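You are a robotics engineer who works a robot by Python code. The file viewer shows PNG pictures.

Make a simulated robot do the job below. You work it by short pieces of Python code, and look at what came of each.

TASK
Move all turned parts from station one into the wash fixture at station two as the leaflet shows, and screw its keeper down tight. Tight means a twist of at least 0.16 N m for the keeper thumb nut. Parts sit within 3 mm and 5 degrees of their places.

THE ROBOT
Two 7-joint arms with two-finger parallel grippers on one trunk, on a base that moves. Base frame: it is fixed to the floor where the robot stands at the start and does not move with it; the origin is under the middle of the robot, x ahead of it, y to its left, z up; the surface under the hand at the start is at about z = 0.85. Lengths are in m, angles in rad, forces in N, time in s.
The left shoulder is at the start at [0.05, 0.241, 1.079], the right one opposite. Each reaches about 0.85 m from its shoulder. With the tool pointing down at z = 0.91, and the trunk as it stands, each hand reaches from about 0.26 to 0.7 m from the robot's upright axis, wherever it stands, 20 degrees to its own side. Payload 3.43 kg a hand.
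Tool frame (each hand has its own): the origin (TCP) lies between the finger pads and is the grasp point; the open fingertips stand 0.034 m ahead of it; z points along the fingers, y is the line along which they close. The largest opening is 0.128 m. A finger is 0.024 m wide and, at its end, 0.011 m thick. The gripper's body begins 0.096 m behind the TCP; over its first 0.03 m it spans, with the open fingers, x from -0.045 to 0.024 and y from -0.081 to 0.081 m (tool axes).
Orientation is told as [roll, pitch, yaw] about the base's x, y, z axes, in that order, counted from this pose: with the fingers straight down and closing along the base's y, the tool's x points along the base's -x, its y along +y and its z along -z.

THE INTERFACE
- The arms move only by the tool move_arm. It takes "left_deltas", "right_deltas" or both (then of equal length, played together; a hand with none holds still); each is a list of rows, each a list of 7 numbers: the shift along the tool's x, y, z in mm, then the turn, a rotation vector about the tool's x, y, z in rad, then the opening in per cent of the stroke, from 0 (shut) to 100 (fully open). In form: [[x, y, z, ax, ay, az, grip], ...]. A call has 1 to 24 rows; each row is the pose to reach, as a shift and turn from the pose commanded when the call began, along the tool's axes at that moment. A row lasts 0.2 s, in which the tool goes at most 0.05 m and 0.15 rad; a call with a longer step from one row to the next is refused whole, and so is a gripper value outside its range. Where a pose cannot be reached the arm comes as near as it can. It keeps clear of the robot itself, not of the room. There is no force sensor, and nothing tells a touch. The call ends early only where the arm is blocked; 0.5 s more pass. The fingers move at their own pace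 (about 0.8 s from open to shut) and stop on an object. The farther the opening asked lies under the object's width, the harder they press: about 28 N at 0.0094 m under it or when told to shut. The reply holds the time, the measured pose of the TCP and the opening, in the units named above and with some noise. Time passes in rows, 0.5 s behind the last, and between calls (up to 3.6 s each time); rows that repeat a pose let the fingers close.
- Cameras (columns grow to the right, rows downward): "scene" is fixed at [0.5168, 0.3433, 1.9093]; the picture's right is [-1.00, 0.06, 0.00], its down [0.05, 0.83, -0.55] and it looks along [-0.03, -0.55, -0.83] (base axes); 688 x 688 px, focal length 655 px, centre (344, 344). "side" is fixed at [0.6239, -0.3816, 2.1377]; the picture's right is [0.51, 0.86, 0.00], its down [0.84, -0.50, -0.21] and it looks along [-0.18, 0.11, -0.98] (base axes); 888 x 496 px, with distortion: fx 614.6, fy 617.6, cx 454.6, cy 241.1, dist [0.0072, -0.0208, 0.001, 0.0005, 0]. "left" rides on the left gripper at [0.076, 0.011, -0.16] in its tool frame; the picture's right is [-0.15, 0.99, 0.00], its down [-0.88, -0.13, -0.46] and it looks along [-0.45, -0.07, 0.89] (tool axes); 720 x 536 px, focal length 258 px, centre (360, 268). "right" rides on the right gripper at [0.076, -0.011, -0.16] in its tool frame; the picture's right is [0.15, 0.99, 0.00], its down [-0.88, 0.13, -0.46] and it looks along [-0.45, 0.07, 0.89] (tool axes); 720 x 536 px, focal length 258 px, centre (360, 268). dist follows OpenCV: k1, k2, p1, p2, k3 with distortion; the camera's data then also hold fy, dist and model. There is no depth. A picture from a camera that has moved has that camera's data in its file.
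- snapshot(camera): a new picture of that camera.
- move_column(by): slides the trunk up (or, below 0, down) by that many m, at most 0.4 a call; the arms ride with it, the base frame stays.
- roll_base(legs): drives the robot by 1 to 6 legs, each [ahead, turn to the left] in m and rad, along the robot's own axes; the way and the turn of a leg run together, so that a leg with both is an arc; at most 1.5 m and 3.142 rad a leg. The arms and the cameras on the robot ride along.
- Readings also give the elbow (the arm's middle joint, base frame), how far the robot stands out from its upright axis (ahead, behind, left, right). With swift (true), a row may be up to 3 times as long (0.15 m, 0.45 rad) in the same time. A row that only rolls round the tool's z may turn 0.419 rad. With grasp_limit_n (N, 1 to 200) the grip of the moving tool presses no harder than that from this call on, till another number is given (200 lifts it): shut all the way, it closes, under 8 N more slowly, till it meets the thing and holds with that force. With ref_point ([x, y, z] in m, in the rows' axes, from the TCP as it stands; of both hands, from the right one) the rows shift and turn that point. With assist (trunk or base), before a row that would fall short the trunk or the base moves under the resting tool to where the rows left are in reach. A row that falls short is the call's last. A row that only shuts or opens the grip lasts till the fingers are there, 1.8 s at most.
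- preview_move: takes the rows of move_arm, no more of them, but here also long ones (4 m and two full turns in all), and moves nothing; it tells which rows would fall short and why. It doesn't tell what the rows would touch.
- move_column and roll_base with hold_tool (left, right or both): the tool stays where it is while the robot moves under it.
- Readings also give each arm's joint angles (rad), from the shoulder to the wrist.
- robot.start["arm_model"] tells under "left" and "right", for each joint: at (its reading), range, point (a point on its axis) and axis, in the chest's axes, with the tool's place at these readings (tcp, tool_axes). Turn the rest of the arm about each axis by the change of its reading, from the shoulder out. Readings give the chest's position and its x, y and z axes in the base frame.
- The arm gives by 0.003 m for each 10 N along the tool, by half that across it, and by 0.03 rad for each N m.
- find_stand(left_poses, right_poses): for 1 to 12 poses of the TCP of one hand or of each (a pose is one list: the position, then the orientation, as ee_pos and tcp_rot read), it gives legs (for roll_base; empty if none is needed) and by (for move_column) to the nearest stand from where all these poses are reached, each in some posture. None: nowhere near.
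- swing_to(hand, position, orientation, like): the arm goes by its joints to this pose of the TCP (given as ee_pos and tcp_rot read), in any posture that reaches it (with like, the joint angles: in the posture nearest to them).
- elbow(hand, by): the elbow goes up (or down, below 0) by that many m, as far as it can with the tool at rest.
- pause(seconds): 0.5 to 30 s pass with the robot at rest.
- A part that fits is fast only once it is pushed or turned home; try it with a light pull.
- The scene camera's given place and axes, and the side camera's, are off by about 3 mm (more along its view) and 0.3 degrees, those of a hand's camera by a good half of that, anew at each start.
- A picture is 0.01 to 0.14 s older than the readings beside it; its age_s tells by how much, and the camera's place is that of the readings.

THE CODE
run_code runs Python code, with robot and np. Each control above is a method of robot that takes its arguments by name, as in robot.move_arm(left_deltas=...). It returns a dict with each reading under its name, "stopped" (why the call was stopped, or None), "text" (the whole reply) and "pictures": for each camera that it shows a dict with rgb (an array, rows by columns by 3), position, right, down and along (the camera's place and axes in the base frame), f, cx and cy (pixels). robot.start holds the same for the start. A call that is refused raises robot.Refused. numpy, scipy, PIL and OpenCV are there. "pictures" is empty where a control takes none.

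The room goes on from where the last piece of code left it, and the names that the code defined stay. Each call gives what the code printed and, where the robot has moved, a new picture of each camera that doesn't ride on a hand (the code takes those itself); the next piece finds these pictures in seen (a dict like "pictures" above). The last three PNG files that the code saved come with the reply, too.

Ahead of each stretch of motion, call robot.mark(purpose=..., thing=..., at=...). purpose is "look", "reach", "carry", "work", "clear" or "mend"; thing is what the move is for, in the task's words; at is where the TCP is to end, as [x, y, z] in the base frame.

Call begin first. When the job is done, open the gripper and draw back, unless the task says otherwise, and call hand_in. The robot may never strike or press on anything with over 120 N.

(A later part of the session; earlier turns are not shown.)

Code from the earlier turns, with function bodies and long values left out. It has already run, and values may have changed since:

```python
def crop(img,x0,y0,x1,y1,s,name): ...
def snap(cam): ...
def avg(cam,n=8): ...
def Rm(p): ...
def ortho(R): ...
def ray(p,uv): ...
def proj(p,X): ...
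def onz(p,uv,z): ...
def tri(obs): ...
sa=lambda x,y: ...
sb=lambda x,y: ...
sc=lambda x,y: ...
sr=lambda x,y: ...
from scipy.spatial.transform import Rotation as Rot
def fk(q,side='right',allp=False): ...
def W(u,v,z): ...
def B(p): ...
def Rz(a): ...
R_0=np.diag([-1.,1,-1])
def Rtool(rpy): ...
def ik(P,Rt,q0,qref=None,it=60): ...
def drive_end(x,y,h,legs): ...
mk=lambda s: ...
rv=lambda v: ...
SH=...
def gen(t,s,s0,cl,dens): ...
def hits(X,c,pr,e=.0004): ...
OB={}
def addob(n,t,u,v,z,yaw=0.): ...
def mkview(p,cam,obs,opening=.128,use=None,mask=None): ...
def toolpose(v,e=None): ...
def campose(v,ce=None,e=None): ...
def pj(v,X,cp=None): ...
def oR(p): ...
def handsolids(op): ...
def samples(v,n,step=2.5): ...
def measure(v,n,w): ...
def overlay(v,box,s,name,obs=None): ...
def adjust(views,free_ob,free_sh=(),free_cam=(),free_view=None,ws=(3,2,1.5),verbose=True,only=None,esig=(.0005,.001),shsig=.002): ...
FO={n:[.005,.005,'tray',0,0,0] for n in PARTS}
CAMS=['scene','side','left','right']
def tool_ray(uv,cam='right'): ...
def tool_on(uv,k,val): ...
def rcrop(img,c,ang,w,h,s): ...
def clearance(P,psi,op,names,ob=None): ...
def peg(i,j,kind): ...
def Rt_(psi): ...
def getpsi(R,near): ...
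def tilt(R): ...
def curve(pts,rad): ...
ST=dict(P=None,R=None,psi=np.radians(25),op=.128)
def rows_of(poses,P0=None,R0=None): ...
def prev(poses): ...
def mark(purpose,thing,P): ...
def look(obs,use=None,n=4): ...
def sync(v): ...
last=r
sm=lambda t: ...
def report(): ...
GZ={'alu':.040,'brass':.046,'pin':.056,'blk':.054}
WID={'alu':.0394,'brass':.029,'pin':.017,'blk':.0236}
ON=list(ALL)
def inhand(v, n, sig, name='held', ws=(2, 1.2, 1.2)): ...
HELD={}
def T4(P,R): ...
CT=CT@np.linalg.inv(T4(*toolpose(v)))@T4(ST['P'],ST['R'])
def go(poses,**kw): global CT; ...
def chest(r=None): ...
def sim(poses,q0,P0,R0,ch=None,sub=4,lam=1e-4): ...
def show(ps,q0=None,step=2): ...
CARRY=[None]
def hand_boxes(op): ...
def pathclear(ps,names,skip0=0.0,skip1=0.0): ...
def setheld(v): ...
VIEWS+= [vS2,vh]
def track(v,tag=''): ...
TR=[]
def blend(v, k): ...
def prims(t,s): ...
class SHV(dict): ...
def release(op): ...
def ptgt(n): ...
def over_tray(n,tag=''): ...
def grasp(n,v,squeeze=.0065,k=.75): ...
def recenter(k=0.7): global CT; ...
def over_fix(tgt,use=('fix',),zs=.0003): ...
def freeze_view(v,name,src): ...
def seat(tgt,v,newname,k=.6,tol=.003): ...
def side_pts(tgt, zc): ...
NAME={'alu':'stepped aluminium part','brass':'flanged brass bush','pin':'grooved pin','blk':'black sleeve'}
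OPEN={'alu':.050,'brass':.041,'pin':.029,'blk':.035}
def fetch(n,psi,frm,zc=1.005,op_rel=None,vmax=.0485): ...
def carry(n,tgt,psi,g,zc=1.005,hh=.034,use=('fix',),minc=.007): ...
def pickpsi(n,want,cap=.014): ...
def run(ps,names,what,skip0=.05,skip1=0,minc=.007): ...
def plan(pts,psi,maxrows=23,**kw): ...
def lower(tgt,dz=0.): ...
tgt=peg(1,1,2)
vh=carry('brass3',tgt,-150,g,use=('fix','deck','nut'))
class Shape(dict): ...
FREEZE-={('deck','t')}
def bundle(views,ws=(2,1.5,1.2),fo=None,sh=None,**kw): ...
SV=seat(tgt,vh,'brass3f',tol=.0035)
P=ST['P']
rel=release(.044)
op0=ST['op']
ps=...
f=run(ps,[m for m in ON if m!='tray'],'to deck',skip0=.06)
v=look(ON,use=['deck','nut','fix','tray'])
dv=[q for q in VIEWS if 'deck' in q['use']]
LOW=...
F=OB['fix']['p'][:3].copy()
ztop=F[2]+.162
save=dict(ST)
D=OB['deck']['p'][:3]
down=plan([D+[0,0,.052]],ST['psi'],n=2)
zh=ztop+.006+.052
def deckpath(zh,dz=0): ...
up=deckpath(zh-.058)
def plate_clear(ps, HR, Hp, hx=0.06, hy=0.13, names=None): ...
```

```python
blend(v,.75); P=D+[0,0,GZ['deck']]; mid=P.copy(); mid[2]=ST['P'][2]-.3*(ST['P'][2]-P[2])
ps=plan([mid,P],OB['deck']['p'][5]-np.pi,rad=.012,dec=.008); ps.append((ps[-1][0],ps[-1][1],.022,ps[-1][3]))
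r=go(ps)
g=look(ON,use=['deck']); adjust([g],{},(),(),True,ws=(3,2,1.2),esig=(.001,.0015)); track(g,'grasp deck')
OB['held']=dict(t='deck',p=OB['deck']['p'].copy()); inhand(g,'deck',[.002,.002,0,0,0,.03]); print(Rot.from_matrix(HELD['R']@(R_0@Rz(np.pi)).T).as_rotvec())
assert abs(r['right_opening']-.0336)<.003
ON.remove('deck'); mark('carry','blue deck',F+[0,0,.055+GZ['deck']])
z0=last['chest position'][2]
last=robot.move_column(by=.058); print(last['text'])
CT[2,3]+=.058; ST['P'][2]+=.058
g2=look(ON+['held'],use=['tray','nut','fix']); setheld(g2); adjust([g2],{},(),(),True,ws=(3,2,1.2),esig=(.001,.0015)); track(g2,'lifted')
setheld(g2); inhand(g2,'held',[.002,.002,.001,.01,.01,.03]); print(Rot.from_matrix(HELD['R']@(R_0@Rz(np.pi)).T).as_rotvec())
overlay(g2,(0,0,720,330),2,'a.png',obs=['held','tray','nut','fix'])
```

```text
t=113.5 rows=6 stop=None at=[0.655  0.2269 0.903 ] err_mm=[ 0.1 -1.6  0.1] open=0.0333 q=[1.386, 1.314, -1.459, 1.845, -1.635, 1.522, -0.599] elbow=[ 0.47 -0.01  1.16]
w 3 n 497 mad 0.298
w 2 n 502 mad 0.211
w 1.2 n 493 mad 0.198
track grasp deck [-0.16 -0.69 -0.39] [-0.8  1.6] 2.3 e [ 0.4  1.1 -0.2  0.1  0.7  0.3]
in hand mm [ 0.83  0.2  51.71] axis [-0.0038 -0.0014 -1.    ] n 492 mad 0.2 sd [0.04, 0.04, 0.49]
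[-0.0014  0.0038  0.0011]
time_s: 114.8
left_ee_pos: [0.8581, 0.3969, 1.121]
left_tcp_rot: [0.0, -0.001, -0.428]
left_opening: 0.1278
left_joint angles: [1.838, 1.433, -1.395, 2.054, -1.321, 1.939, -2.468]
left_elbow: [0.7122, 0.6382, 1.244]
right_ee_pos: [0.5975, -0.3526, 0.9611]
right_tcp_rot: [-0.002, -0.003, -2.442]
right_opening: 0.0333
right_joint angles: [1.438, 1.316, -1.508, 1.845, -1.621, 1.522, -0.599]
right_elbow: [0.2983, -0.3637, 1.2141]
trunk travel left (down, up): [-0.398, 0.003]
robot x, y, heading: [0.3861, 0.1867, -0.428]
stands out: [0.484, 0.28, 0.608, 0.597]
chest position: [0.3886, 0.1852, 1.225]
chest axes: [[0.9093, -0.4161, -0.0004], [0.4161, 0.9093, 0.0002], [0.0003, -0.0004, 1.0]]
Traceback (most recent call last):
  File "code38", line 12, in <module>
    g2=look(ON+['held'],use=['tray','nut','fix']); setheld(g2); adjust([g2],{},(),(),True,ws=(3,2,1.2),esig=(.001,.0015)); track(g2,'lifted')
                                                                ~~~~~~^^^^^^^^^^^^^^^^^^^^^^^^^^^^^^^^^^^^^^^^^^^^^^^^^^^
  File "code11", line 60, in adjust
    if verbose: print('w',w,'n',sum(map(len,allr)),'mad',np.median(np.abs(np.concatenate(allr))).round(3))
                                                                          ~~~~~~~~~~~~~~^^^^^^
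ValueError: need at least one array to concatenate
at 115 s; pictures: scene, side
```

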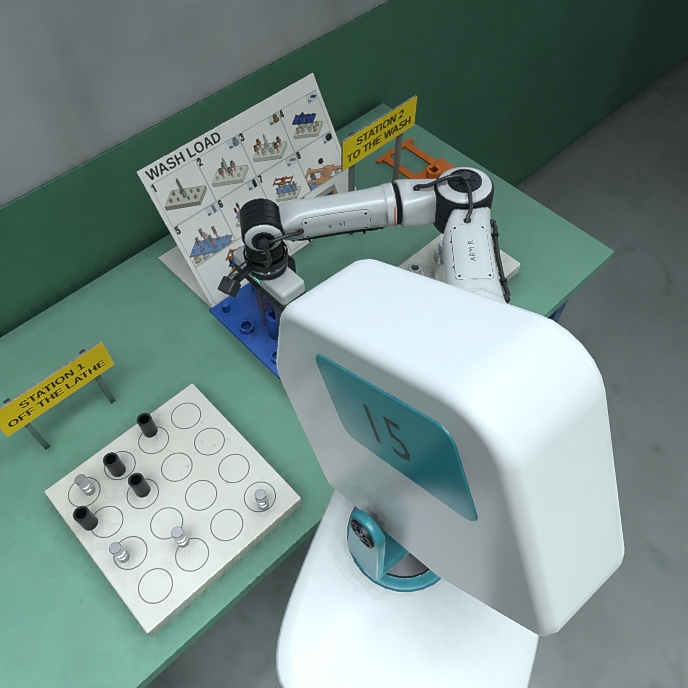

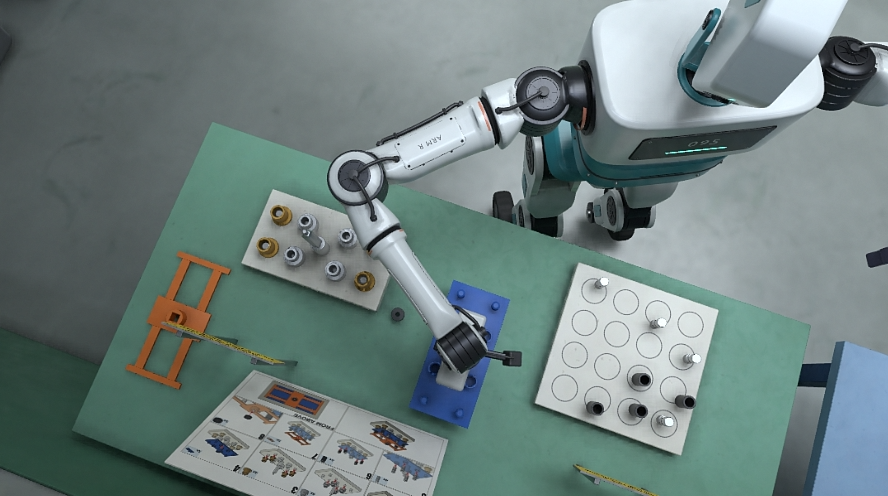

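```python
track(g2,'lifted (reading only)')
def heldrot(): return np.round(Rot.from_matrix(HELD['R']@(R_0@Rz(np.pi)).T).as_rotvec(),4)
setheld(g2); inhand(g2,'held',[.002,.002,.001,.01,.01,.03]); print(heldrot())
blend(g2,.4)
def pose_for(c,yaw):
    # tool pose that puts the held thing's origin at c, level, with this yaw
    R=Rz(yaw)@HELD['R'].T; return c-R@HELD['p'],R
yawF=OB['fix']['p'][5]
Pf,Rf=pose_for(np.array([F[0],F[1],ztop+.007]),yawF); psf=getpsi(Rf,-np.pi); print(Pf,np.degrees(psf),tilt(Rf))
zh=Pf[2]
ps=plan([[.605,.19,zh-.065],[.572,.105,zh+.007],[Pf[0],Pf[1],zh+.007],Pf],psf,rad=[.05,.05,(.02,.006)],s0=.04,s1=.03,vmax=.04,acc=.01,dec=.007,tl=tilt(Rf))
for x in plate_clear(ps,HELD['R'],HELD['p']): print(tuple(map(float,x)),end=' ')
show(ps,step=3); pr=prev(ps)
```

```text
track lifted (reading only) [ 1.38 -0.23 -0.43] [0.1 1.6] 1.1 e [0. 0. 0. 0. 0. 0.]
in hand mm [ 0.85  0.17 51.8 ] axis [-0.0042 -0.0011 -1.    ] n 496 mad 0.21 sd [0.04, 0.05, 0.08, 1.6, 0.76, 0.5]
[-0.0011  0.0042  0.0011]
[ 0.5467 -0.1105  1.0996] -180.23402454067207 [0.0011 0.0042]
(0.915, 0.782, 0.277, -0.126) (0.928, 0.773, 0.27, -0.113) (0.948, 0.76, 0.261, -0.093) (0.972, 0.75, 0.25, -0.068) (0.992, 0.743, 0.232, -0.049) (1.011, 0.736, 0.204, -0.03) (1.028, 0.727, 0.171, -0.013) (1.042, 0.716, 0.133, 0.001) (1.051, 0.704, 0.093, 0.01) (1.055, 0.691, 0.055, 0.014) (1.055, 0.677, 0.02, 0.014) (1.055, 0.66, 0.0, 0.014) (1.055, 0.642, 0.0, 0.014) (1.055, 0.623, 0.0, 0.014) (1.055, 0.612, 0.0, 0.014) (1.055, 0.61, 0.0, 0.014) (1.052, 0.608, 0.0, 0.012) (1.048, 0.608, 0.0, 0.007) 1 [0.651 0.225 0.967] [ 1.45  1.33 -1.5   1.87 -1.61  1.54 -0.59] 0.0 [ 0.47 -0.01  1.21]
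4 [0.613 0.193 1.024] [ 1.54  1.49 -1.42  2.02 -1.52  1.68 -0.47] 0.0 [ 0.43 -0.04  1.23]
7 [0.584 0.137 1.08 ] [ 1.64  1.66 -1.32  2.06 -1.42  1.86 -0.17] 0.0 [ 0.38 -0.07  1.23]
10 [0.567 0.06  1.107] [ 1.69  1.83 -1.26  1.99 -1.42  1.97  0.01] 0.0 [ 0.33 -0.08  1.22]
13 [ 0.557 -0.023  1.107] [ 1.68  1.96 -1.25  1.83 -1.5   1.99  0.12] 0.0 [ 0.29 -0.09  1.22]
16 [ 0.548 -0.096  1.107] [ 1.66  2.01 -1.24  1.64 -1.58  1.99  0.06] 0.0 [ 0.27 -0.09  1.22]
18 [ 0.547 -0.11   1.1  ] [ 1.66  2.03 -1.25  1.61 -1.6   1.97  0.01] 0.0 [ 0.27 -0.09  1.22]
preview 18 every row is in reach
at 115 s; pictures: scene, side
```

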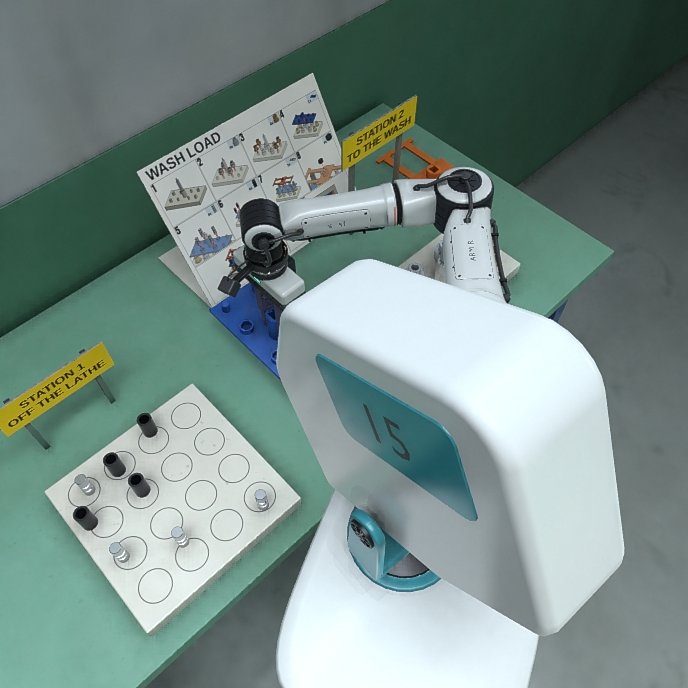

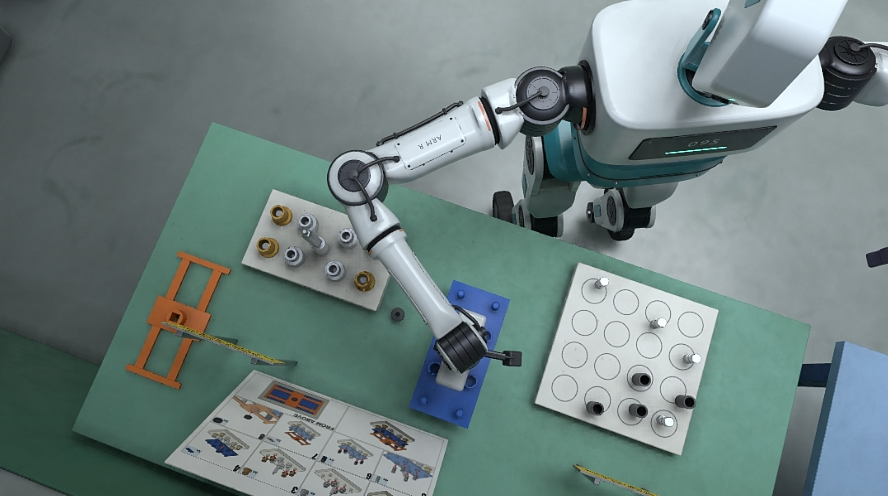

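```python
go(ps)
LOWN=list(LOW)
vh=look(ON+['held'],use=['fix','keeper','nut']+LOWN); setheld(vh); inhand(vh,'held',[.002,.002,.001,.01,.01,.03]); print(heldrot())
adjust([vh],{},(),(),True,ws=(4,3,2),esig=(.001,.0012),verbose=False); setheld(vh)
Ms,sd=adjust([vh],{},(),(),True,ws=(1.5,1.2),esig=(.001,.0012)); track(vh,'deck over post'); print([round(float(x)*1000,2) for x in sd.values()],[(m['n'],len(m['r'])) for m in Ms])
setheld(vh); print('deck - post',np.round((OB['held']['p']-np.r_[F[0],F[1],ztop,0,0,yawF])*1000,2))
overlay(vh,(0,0,720,330),2,'a.png',obs=['held','fix','keeper','nut']+LOWN)
```

```text
t=118.9 rows=18 stop=None at=[ 0.547  -0.1124  1.0998] err_mm=[ 0.3 -1.9  0.2] open=0.0333 q=[1.183, 2.121, -1.086, 1.593, -1.363, 1.719, -0.028] elbow=[ 0.25 -0.09  1.29]
in hand mm [ 0.84  0.19 51.7 ] axis [-0.0043 -0.0007 -1.    ] n 478 mad 0.17 sd [0.05, 0.04, 0.08, 0.76, 1.66, 0.48]
[-0.0007  0.0043  0.0015]
w 1.5 n 408 mad 0.214
w 1.2 n 398 mad 0.203
track deck over post [ 0.88 -0.56  0.32] [2.4 2.6] 6.9 e [ 0.5  0.2 -1.1  0.2 -0.6  1.6]
[0.25, 0.31, 0.25, 0.9, 1.03, 0.35] [('fix', 41), ('keeper', 249), ('nut', 35), ('alu0f', 17), ('alu2f', 17), ('brass1f', 18), ('brass3f', 21)]
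deck - post [-0.02 -0.32  7.54  2.76  1.87  6.04]
at 119 s; pictures: scene, side, a.png
```

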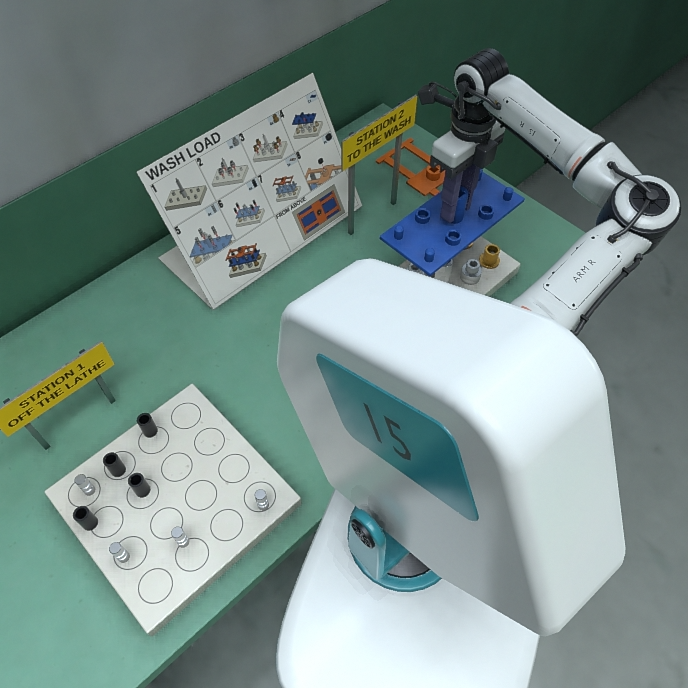

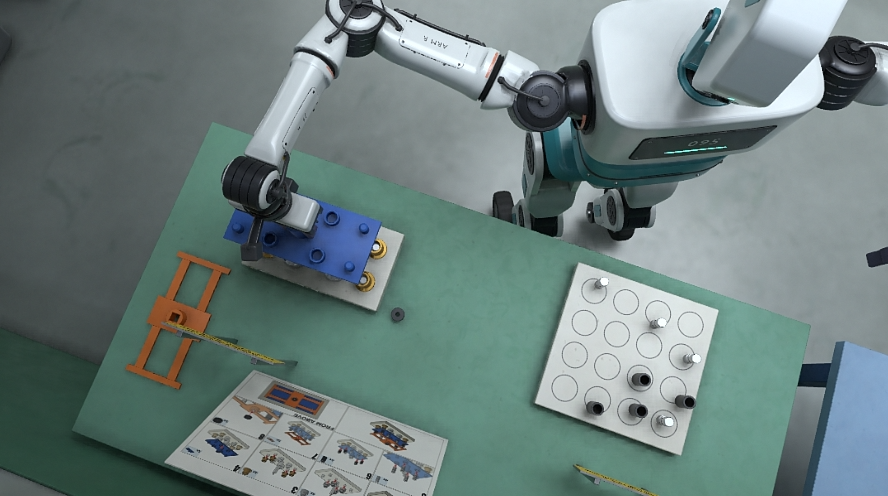

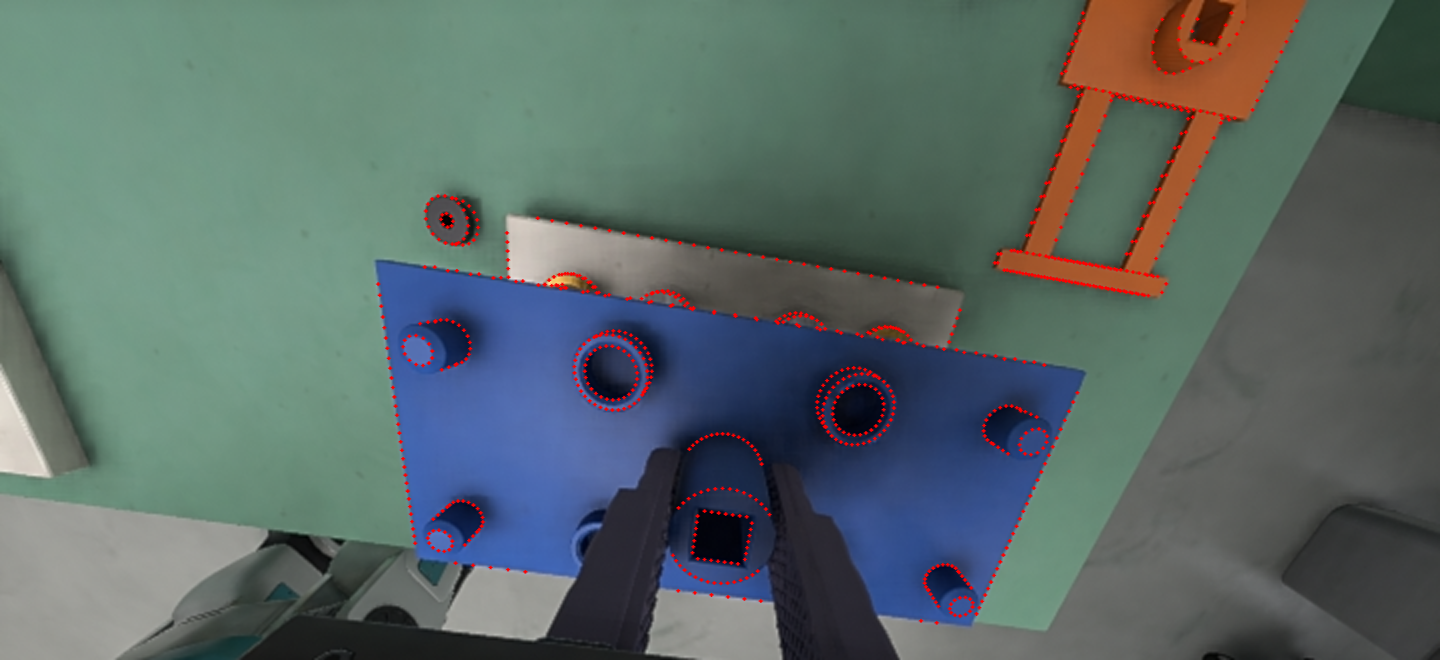

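```python
def slide(c,yaw,vmax=.010,acc=.005,dec=.004,frac=.25):
    Pf,Rf=pose_for(np.array(c),yaw); psf=getpsi(Rf,ST['psi']); mid=Pf.copy(); mid[2]=ST['P'][2]-min(frac*(ST['P'][2]-Pf[2]),.012)
    L=np.linalg.norm(Pf-ST['P'])
    return plan([mid,Pf],psf,rad=.005,acc=acc,dec=dec,vmax=vmax,tl=tilt(Rf),s0=1e-4,s1=max(L-.015,0))
def check_held(use,tag,ref,sig=[.001,.001,.002,.005,.005,.02]):
    v=look(ON+['held'],use=use); setheld(v); inhand(v,'held',sig,ws=(3,1.5,1.2)); print(heldrot())
    adjust([v],{},(),(),True,ws=(4,3,2),esig=(.001,.0012),verbose=False); setheld(v)
    adjust([v],{},(),(),True,ws=(1.5,1.2),esig=(.001,.0012),verbose=False); track(v,tag); setheld(v)
    d=OB['held']['p']-ref; d[5]=(d[5]+np.pi/2)%np.pi-np.pi/2; print(tag,'held - ref',np.round(d*1000,2)); return v,d
blend(vh,.6)
go(slide([F[0],F[1],F[2]+.128],yawF))
v1,d=check_held(['fix','keeper','nut']+LOWN,'entered',np.r_[F[0],F[1],F[2]+.128,0,0,yawF])
if abs(d[2])<.003:
    blend(v1,.5)
    go(slide([F[0],F[1],F[2]+.0545],yawF,vmax=.014))
    v1,d=check_held(['fix','keeper','nut']+LOWN,'home',np.r_[F[0],F[1],F[2]+.055,0,0,yawF])
overlay(v1,(0,0,720,330),2,'a.png',obs=['held','fix','keeper','nut']+LOWN)
```

```text
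t=120.4 rows=6 stop=None at=[ 0.549  -0.1127  1.0579] err_mm=[ 2.2 -2.2 -0.7] open=0.0333 q=[1.218, 2.126, -1.229, 1.632, -1.382, 1.604, -0.017] elbow=[ 0.25 -0.09  1.28]
in hand mm [ 0.85  0.19 51.68] axis [-0.0049 -0.0005 -1.    ] n 471 mad 0.18 sd [0.05, 0.04, 0.08, 0.77, 1.67, 0.48]
[-0.0005  0.0049  0.0014]
track entered [ 0.59 -1.   -0.44] [5.4 2.4] 2.1 e [-0.4  0.1 -0.1  0.2 -0.5  1.5]
entered held - ref [ 0.09 -0.53 -0.61  4.11  0.21 -1.96]
t=122.3 rows=8 stop=None at=[ 0.5458 -0.1121  0.988 ] err_mm=[-1.  -1.7  3. ] open=0.0333 q=[1.239, 2.112, -1.452, 1.665, -1.417, 1.391, -0.007] elbow=[ 0.25 -0.09  1.27]
in hand mm [ 0.82  0.19 51.67] axis [-0.0037 -0.0005 -1.    ] n 452 mad 0.17 sd [0.05, 0.04, 0.08, 0.84, 1.57, 0.49]
[-0.0005  0.0037  0.0014]
track home [-0.5  -0.37  2.09] [ 1.2 -3. ] -1.6 e [-0.5 -0.  -0.4 -0.8  0.   1.2]
home held - ref [-0.52 -0.14  1.82 -1.52 -2.95 -2.64]
at 122 s; pictures: scene, side, a.png
```

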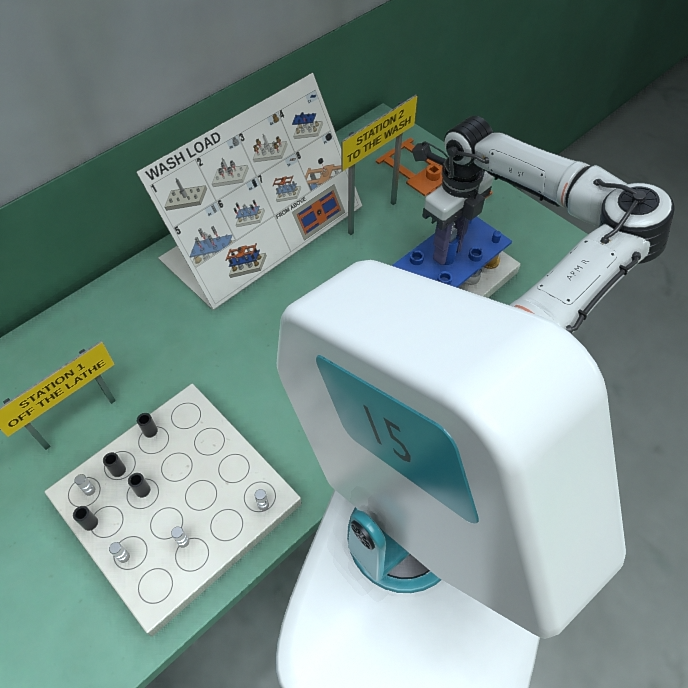

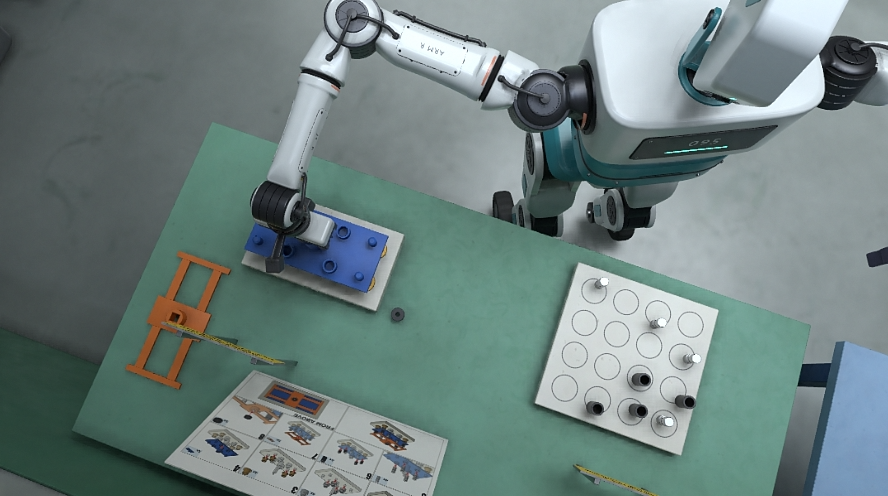

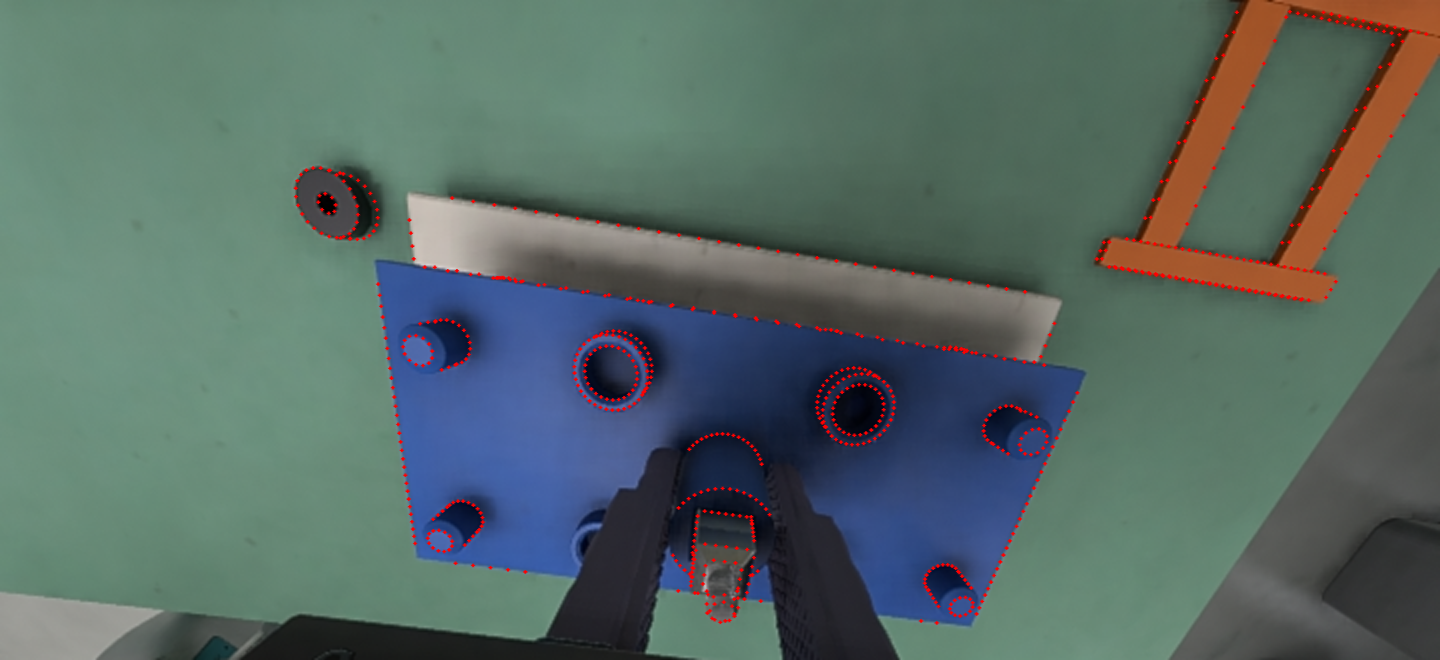

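```python
OB['deckf']=dict(t='deck',p=np.r_[F[0],F[1],F[2]+.0555,0,0,yawF-.002]); ON.append('deckf'); CARRY[0]=None
n='pin3'; psi=pickpsi(n,-90); hv=OB[n]['p'][:3].copy(); hv[2]=.985
blend(v1,.3); P=ST['P']; rel=release(.046); op0=ST['op']; ST['op']=.046
ps=rel+plan([[P[0],P[1],1.10],[.56,.05,1.07],[.56,.24,1.035],[hv[0],hv[1],1.02],hv],np.radians(psi),op=OPEN['pin'],op_s=.2,rad=[(.018,.04),.06,.12,(.07,.025)],s0=.13,s1=.02); ST['op']=op0
print([np.round(p[0],3).tolist() for p in ps[:8]])
f=run(ps,[m for m in ON if m!='tray'],'fetch',skip0=.07,minc=.005)
mark('reach',NAME['pin'],ptgt(n)); f(); v=over_tray(n); VIEWS.append(v)
vDn=mkview(avg('side'),'side',ON,use=['deckf']); vSn=mkview(avg('scene'),'scene',ON,use=['deckf'])
p0=OB['deckf']['p'].copy(); adjust([vDn],{'deckf':[.001,.001,0,0,0,.03]},ws=(3,2,1.2)); print((OB['deckf']['p']-p0)*1000)
overlay(vDn,(220,160,420,330),5,'a.png',obs=['deckf','fix'])
```

```text
pin3 psi -90 clear 0.1075
[[0.546, -0.11, 0.986], [0.546, -0.11, 0.997], [0.546, -0.11, 1.023], [0.546, -0.11, 1.064], [0.548, -0.088, 1.095], [0.552, -0.042, 1.087], [0.556, 0.003, 1.079], [0.559, 0.047, 1.071]]
fetch rows 20 {} clear (np.float64(0.0097), 'fix', array([ 0.547, -0.099,  1.08 ])) every row is in reach
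t=127.1 rows=20 stop=None at=[0.4333 0.4517 0.984 ] err_mm=[-0.2 -1.4 -1. ] open=0.0286 q=[1.372, 0.614, -1.403, 2.279, -1.663, 1.712, 0.513] elbow=[0.56 0.18 1.18]
w 1.5 n 876 mad 0.096
w 1.2 n 865 mad 0.093
pin3 shift [ 0.17 -0.19]
track hover pin3 [ 0.44 -0.92 -1.65] [ 3.2 -1.9] -2.4 e [-0.7  0.6 -0.3 -0.2 -0.8 -0.7]
w 3 n 411 mad 0.275
w 2 n 412 mad 0.232
w 1.2 n 378 mad 0.2
[-0.3929 -0.5765  0.      0.      0.     -0.1926]
at 127 s; pictures: scene, side, a.png
```

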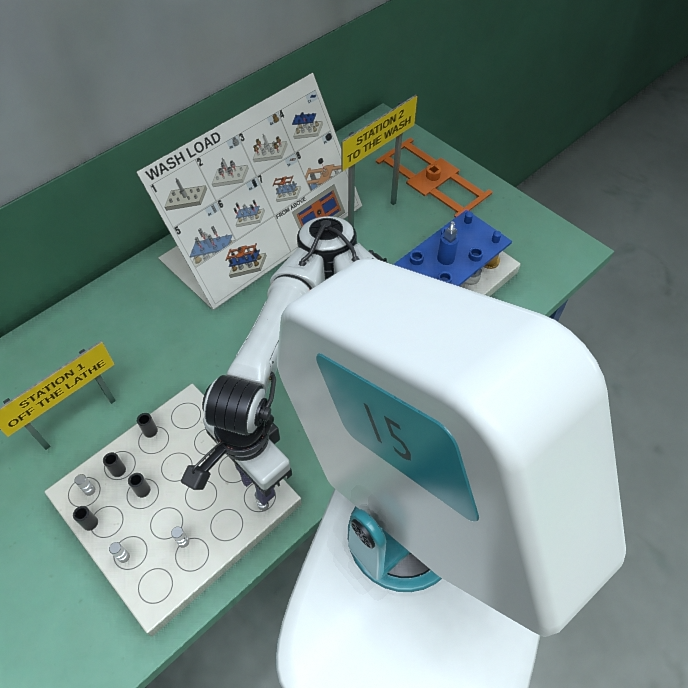

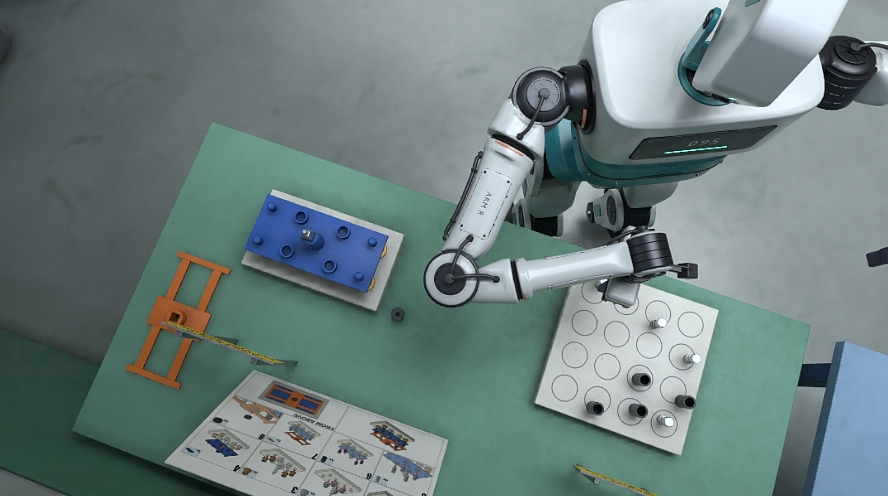

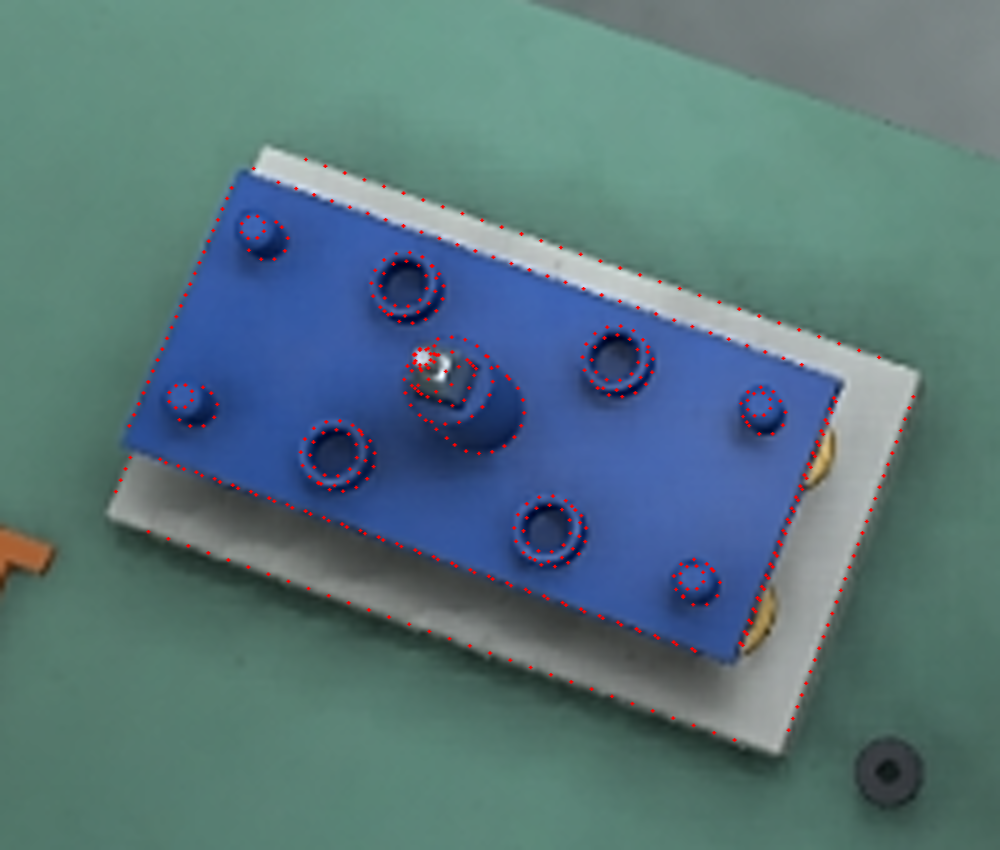

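```python
def dplace(i,j,kind):
    o=OB['deckf']; s=SH['deck']; return oR(o['p'])@np.array([i*s['a'],j*s['b1' if kind==1 else 'b2'],s['t']])+o['p'][:3]
g=grasp('pin3',v,squeeze=.007)
overlay(g,(310,190,410,290),8,'a.png',obs=['held','tray'])
tgt=dplace(1,-1,1); print(tgt)
vh=carry('pin3',tgt,-90,g,zc=1.045,hh=.019,use=('deckf','fix'),minc=.004)
overlay(vh,(210,60,510,320),4,'b.png',obs=['held','deckf','fix'])
```

```text
clear (np.float64(0.1077), 'pin2', array([0.434, 0.453, 0.936]))
t=129.5 rows=5 stop=None at=[0.4339 0.4517 0.9379] err_mm=[ 0.3 -1.2  1.8] open=0.0171 q=[1.285, 0.616, -1.487, 2.251, -1.798, 1.653, 0.485] elbow=[0.56 0.18 1.15]
track grasp pin3 [ 0.06 -0.28 -0.22] [-0.4  4.1] -2.4 e [ 0.6  0.6 -0.9  0.1  0.4 -0.4]
in hand mm [ 0.41  0.32 57.01] axis [-0.0028 -0.0055 -1.    ] n 21 mad 0.38 sd [0.34, 0.17]
[ 0.5826 -0.1564  0.9413]
carry rows 20 {} clear (np.float64(0.0075), 'deckf', array([ 0.582, -0.157,  1.017])) every row is in reach
t=133.9 rows=20 stop=None at=[ 0.5837 -0.1569  1.017 ] err_mm=[ 1.4 -0.1 -0.3] open=0.0171 q=[1.377, 1.969, -1.4, 1.363, -1.497, 1.578, -1.731] elbow=[ 0.29 -0.09  1.25]
w 1.5 n 557 mad 0.236
w 1.2 n 540 mad 0.221
track hover fix [ 0.54 -0.09 -2.25] [-1.   1.6] -0.7 e [-0.3 -0.4 -2.2 -0.8 -1.6  0.9]
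in hand mm [ 0.29  0.17 56.98] axis [-0.0028 -0.0055 -1.    ] n 21 mad 0.23 sd [0.29, 0.21, 0.29]
part - place [ 0.69 -0.08 16.97]
at 134 s; pictures: scene, side, a.png, b.png
```

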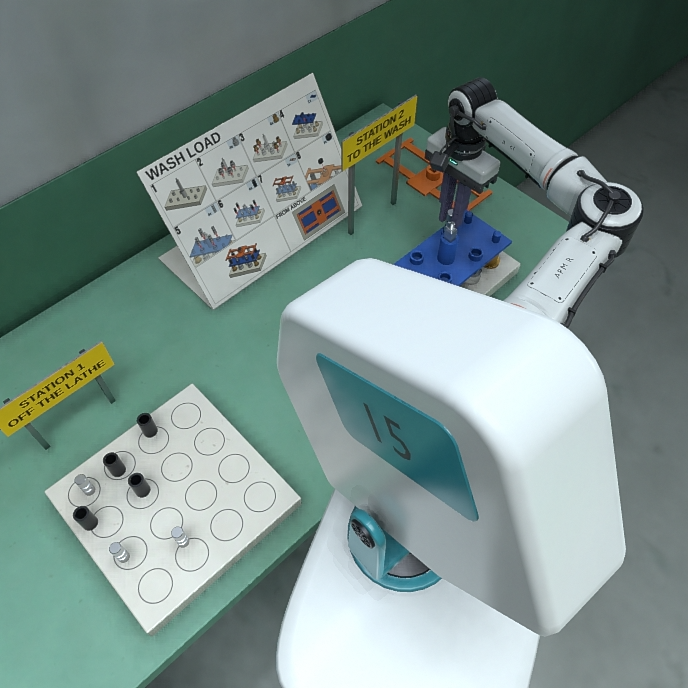

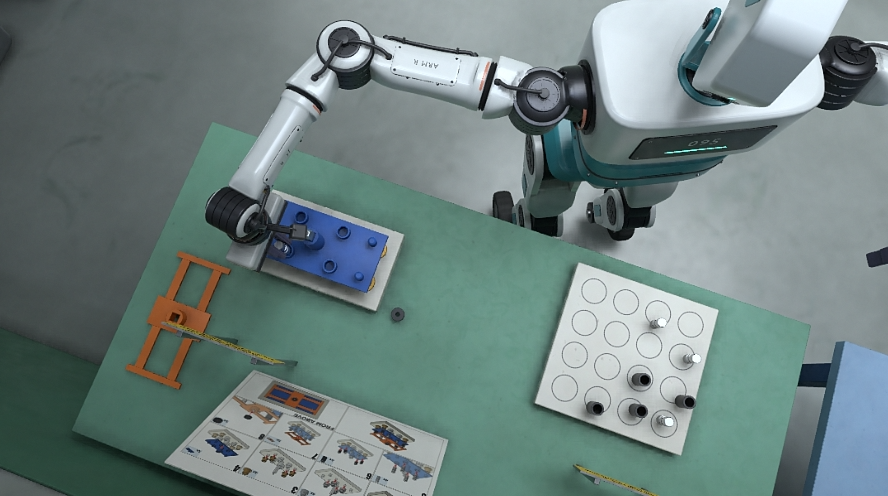

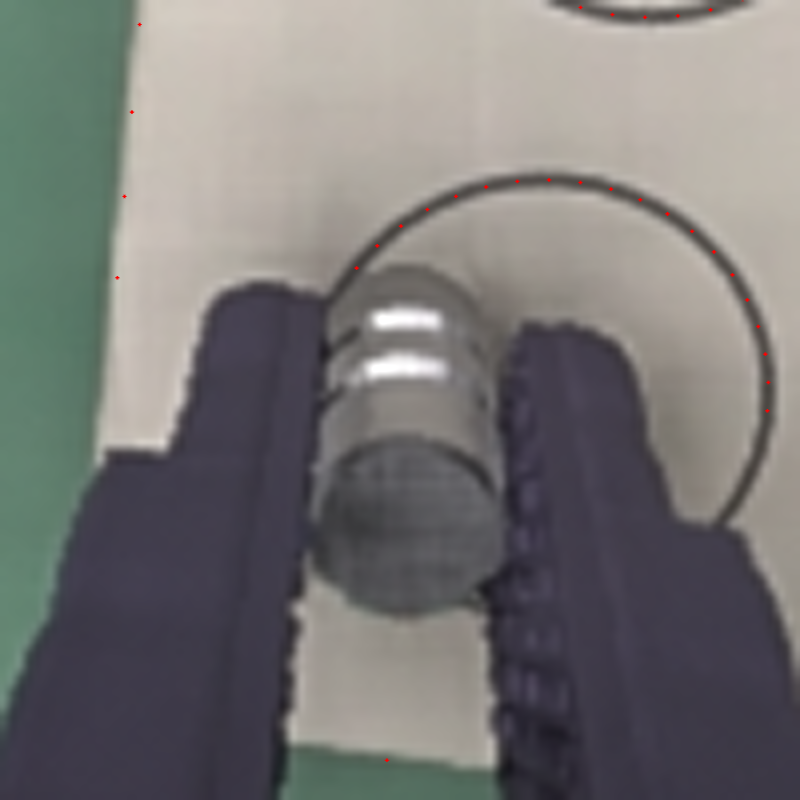

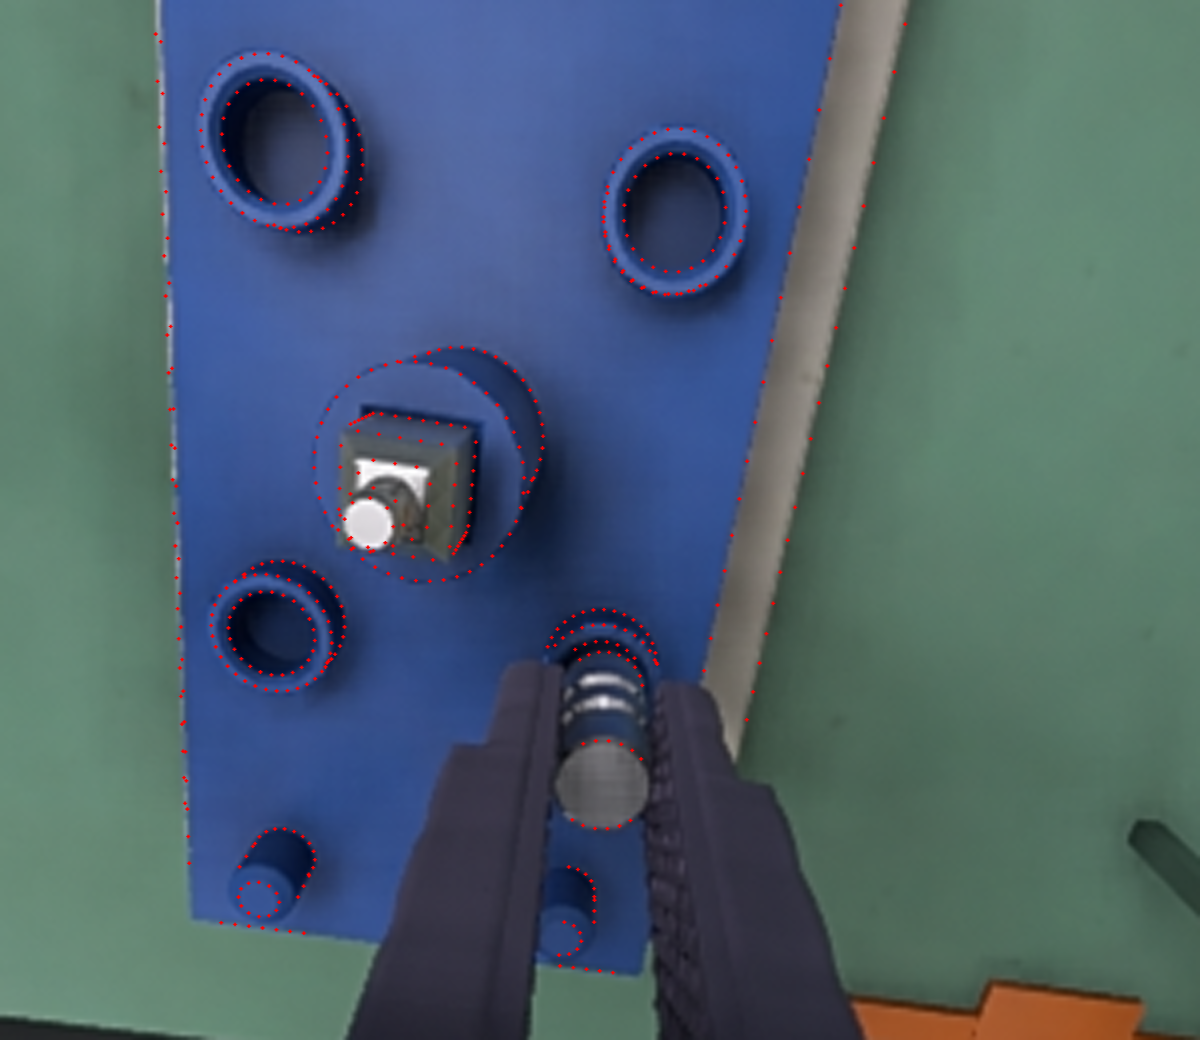

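```python
P,R=toolpose(g); print('unmoved pin in hand',R.T@(OB['pin3']['p'][:3]-P)*1000)
p0=OB['deckf']['p'].copy()
Ms,sd=adjust([vh],{'deckf':[.001,.001,.002,.004,.004,.02]},(),(),True,ws=(2,1.5,1.2),esig=(.0008,.001))
print((OB['deckf']['p']-p0)*1000,(OB['deckf']['p'][:3]-F)*1000,OB['deckf']['p'][3:]); TR.pop(); track(vh,'hover cup')
setheld(vh); tgt=dplace(1,-1,1); print('pin - cup',(OB['held']['p'][:3]-tgt)*1000)
overlay(vh,(270,130,420,290),7,'b.png',obs=['held','deckf','fix'])
```

```text
unmoved pin in hand [-0.1352  0.6545 57.0135]
w 2 n 566 mad 0.23
w 1.5 n 558 mad 0.22
w 1.2 n 546 mad 0.214
[ 0.2432  0.363   1.6068 -0.0685 -0.9282 -1.5774] [-0.1498 -0.2136 57.1068] [-0.0001 -0.0009 -0.0089]
track hover cup [ 0.77  0.2  -0.82] [-0.6  2.8] -1.9 e [-0.1 -0.1 -0.8 -0.4 -0.3 -0.3]
pin - cup [ 0.6872 -0.0777 16.7541]
at 134 s; pictures: b.png
```

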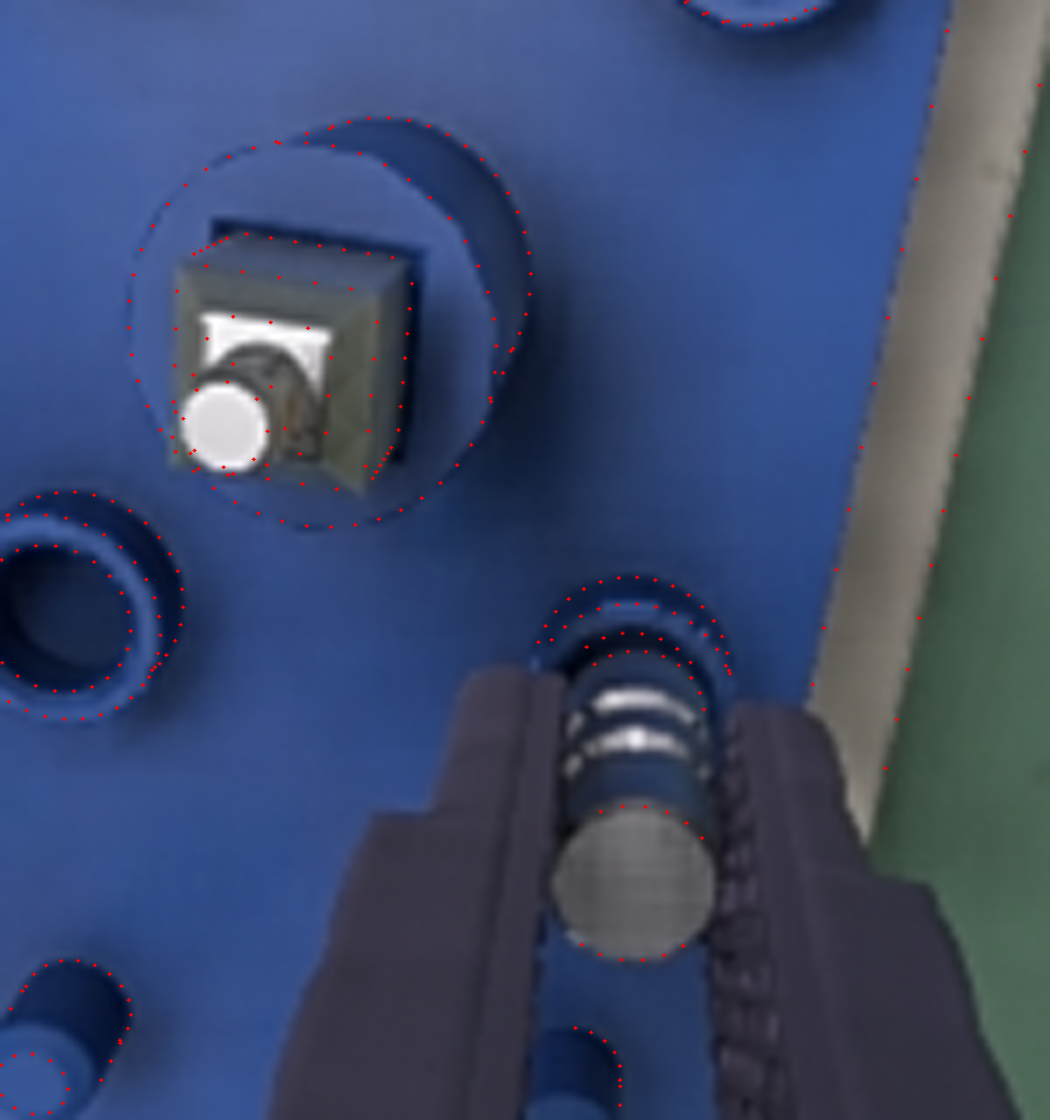

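```python
def lower(tgt,dz=0.):
    R=Rt_(ST['psi']); P=tgt-R@HELD['p']+[0,0,dz]; h=ST['P'][2]-P[2]
    if OB['held']['t']=='pin':
        zs=[h-.0012,h-.004,h*.45,.002,0]
        return [(P+[0,0,z],R,ST['op'],ST['psi']) for z in zs]
    mid=P.copy(); mid[2]=ST['P'][2]-.2*h
    return plan([mid,P],ST['psi'],rad=.004,acc=.006,dec=.004,vmax=.010)
HELD['p'][1]=.0003
SV=seat(tgt,vh,'pin3f',k=.85,tol=.003)
overlay(SV,(270,130,420,290),6,'b.png',obs=['held','deckf','fix'])
```

```text
t=135.2 rows=5 stop=None at=[ 0.5826 -0.1584  1.0002] err_mm=[ 0.1 -1.9  0.3] open=0.0171 q=[1.391, 1.97, -1.454, 1.367, -1.492, 1.536, -1.735] elbow=[ 0.29 -0.09  1.24]
track seated [ 0.61 -0.51 -0.63] [0.2 3.5] 9.8 e [ 1.6  0.7  0.3  0.5  0.4 11.5]
in hand mm [-0.02  0.09 57.11] axis [-0.0028 -0.0055 -1.    ] n 12 mad 0.28 sd [0.36, 0.43, 0.88]
seated: part - place [-0.28 -0.94 -0.06]
at 135 s; pictures: scene, side, b.png
```

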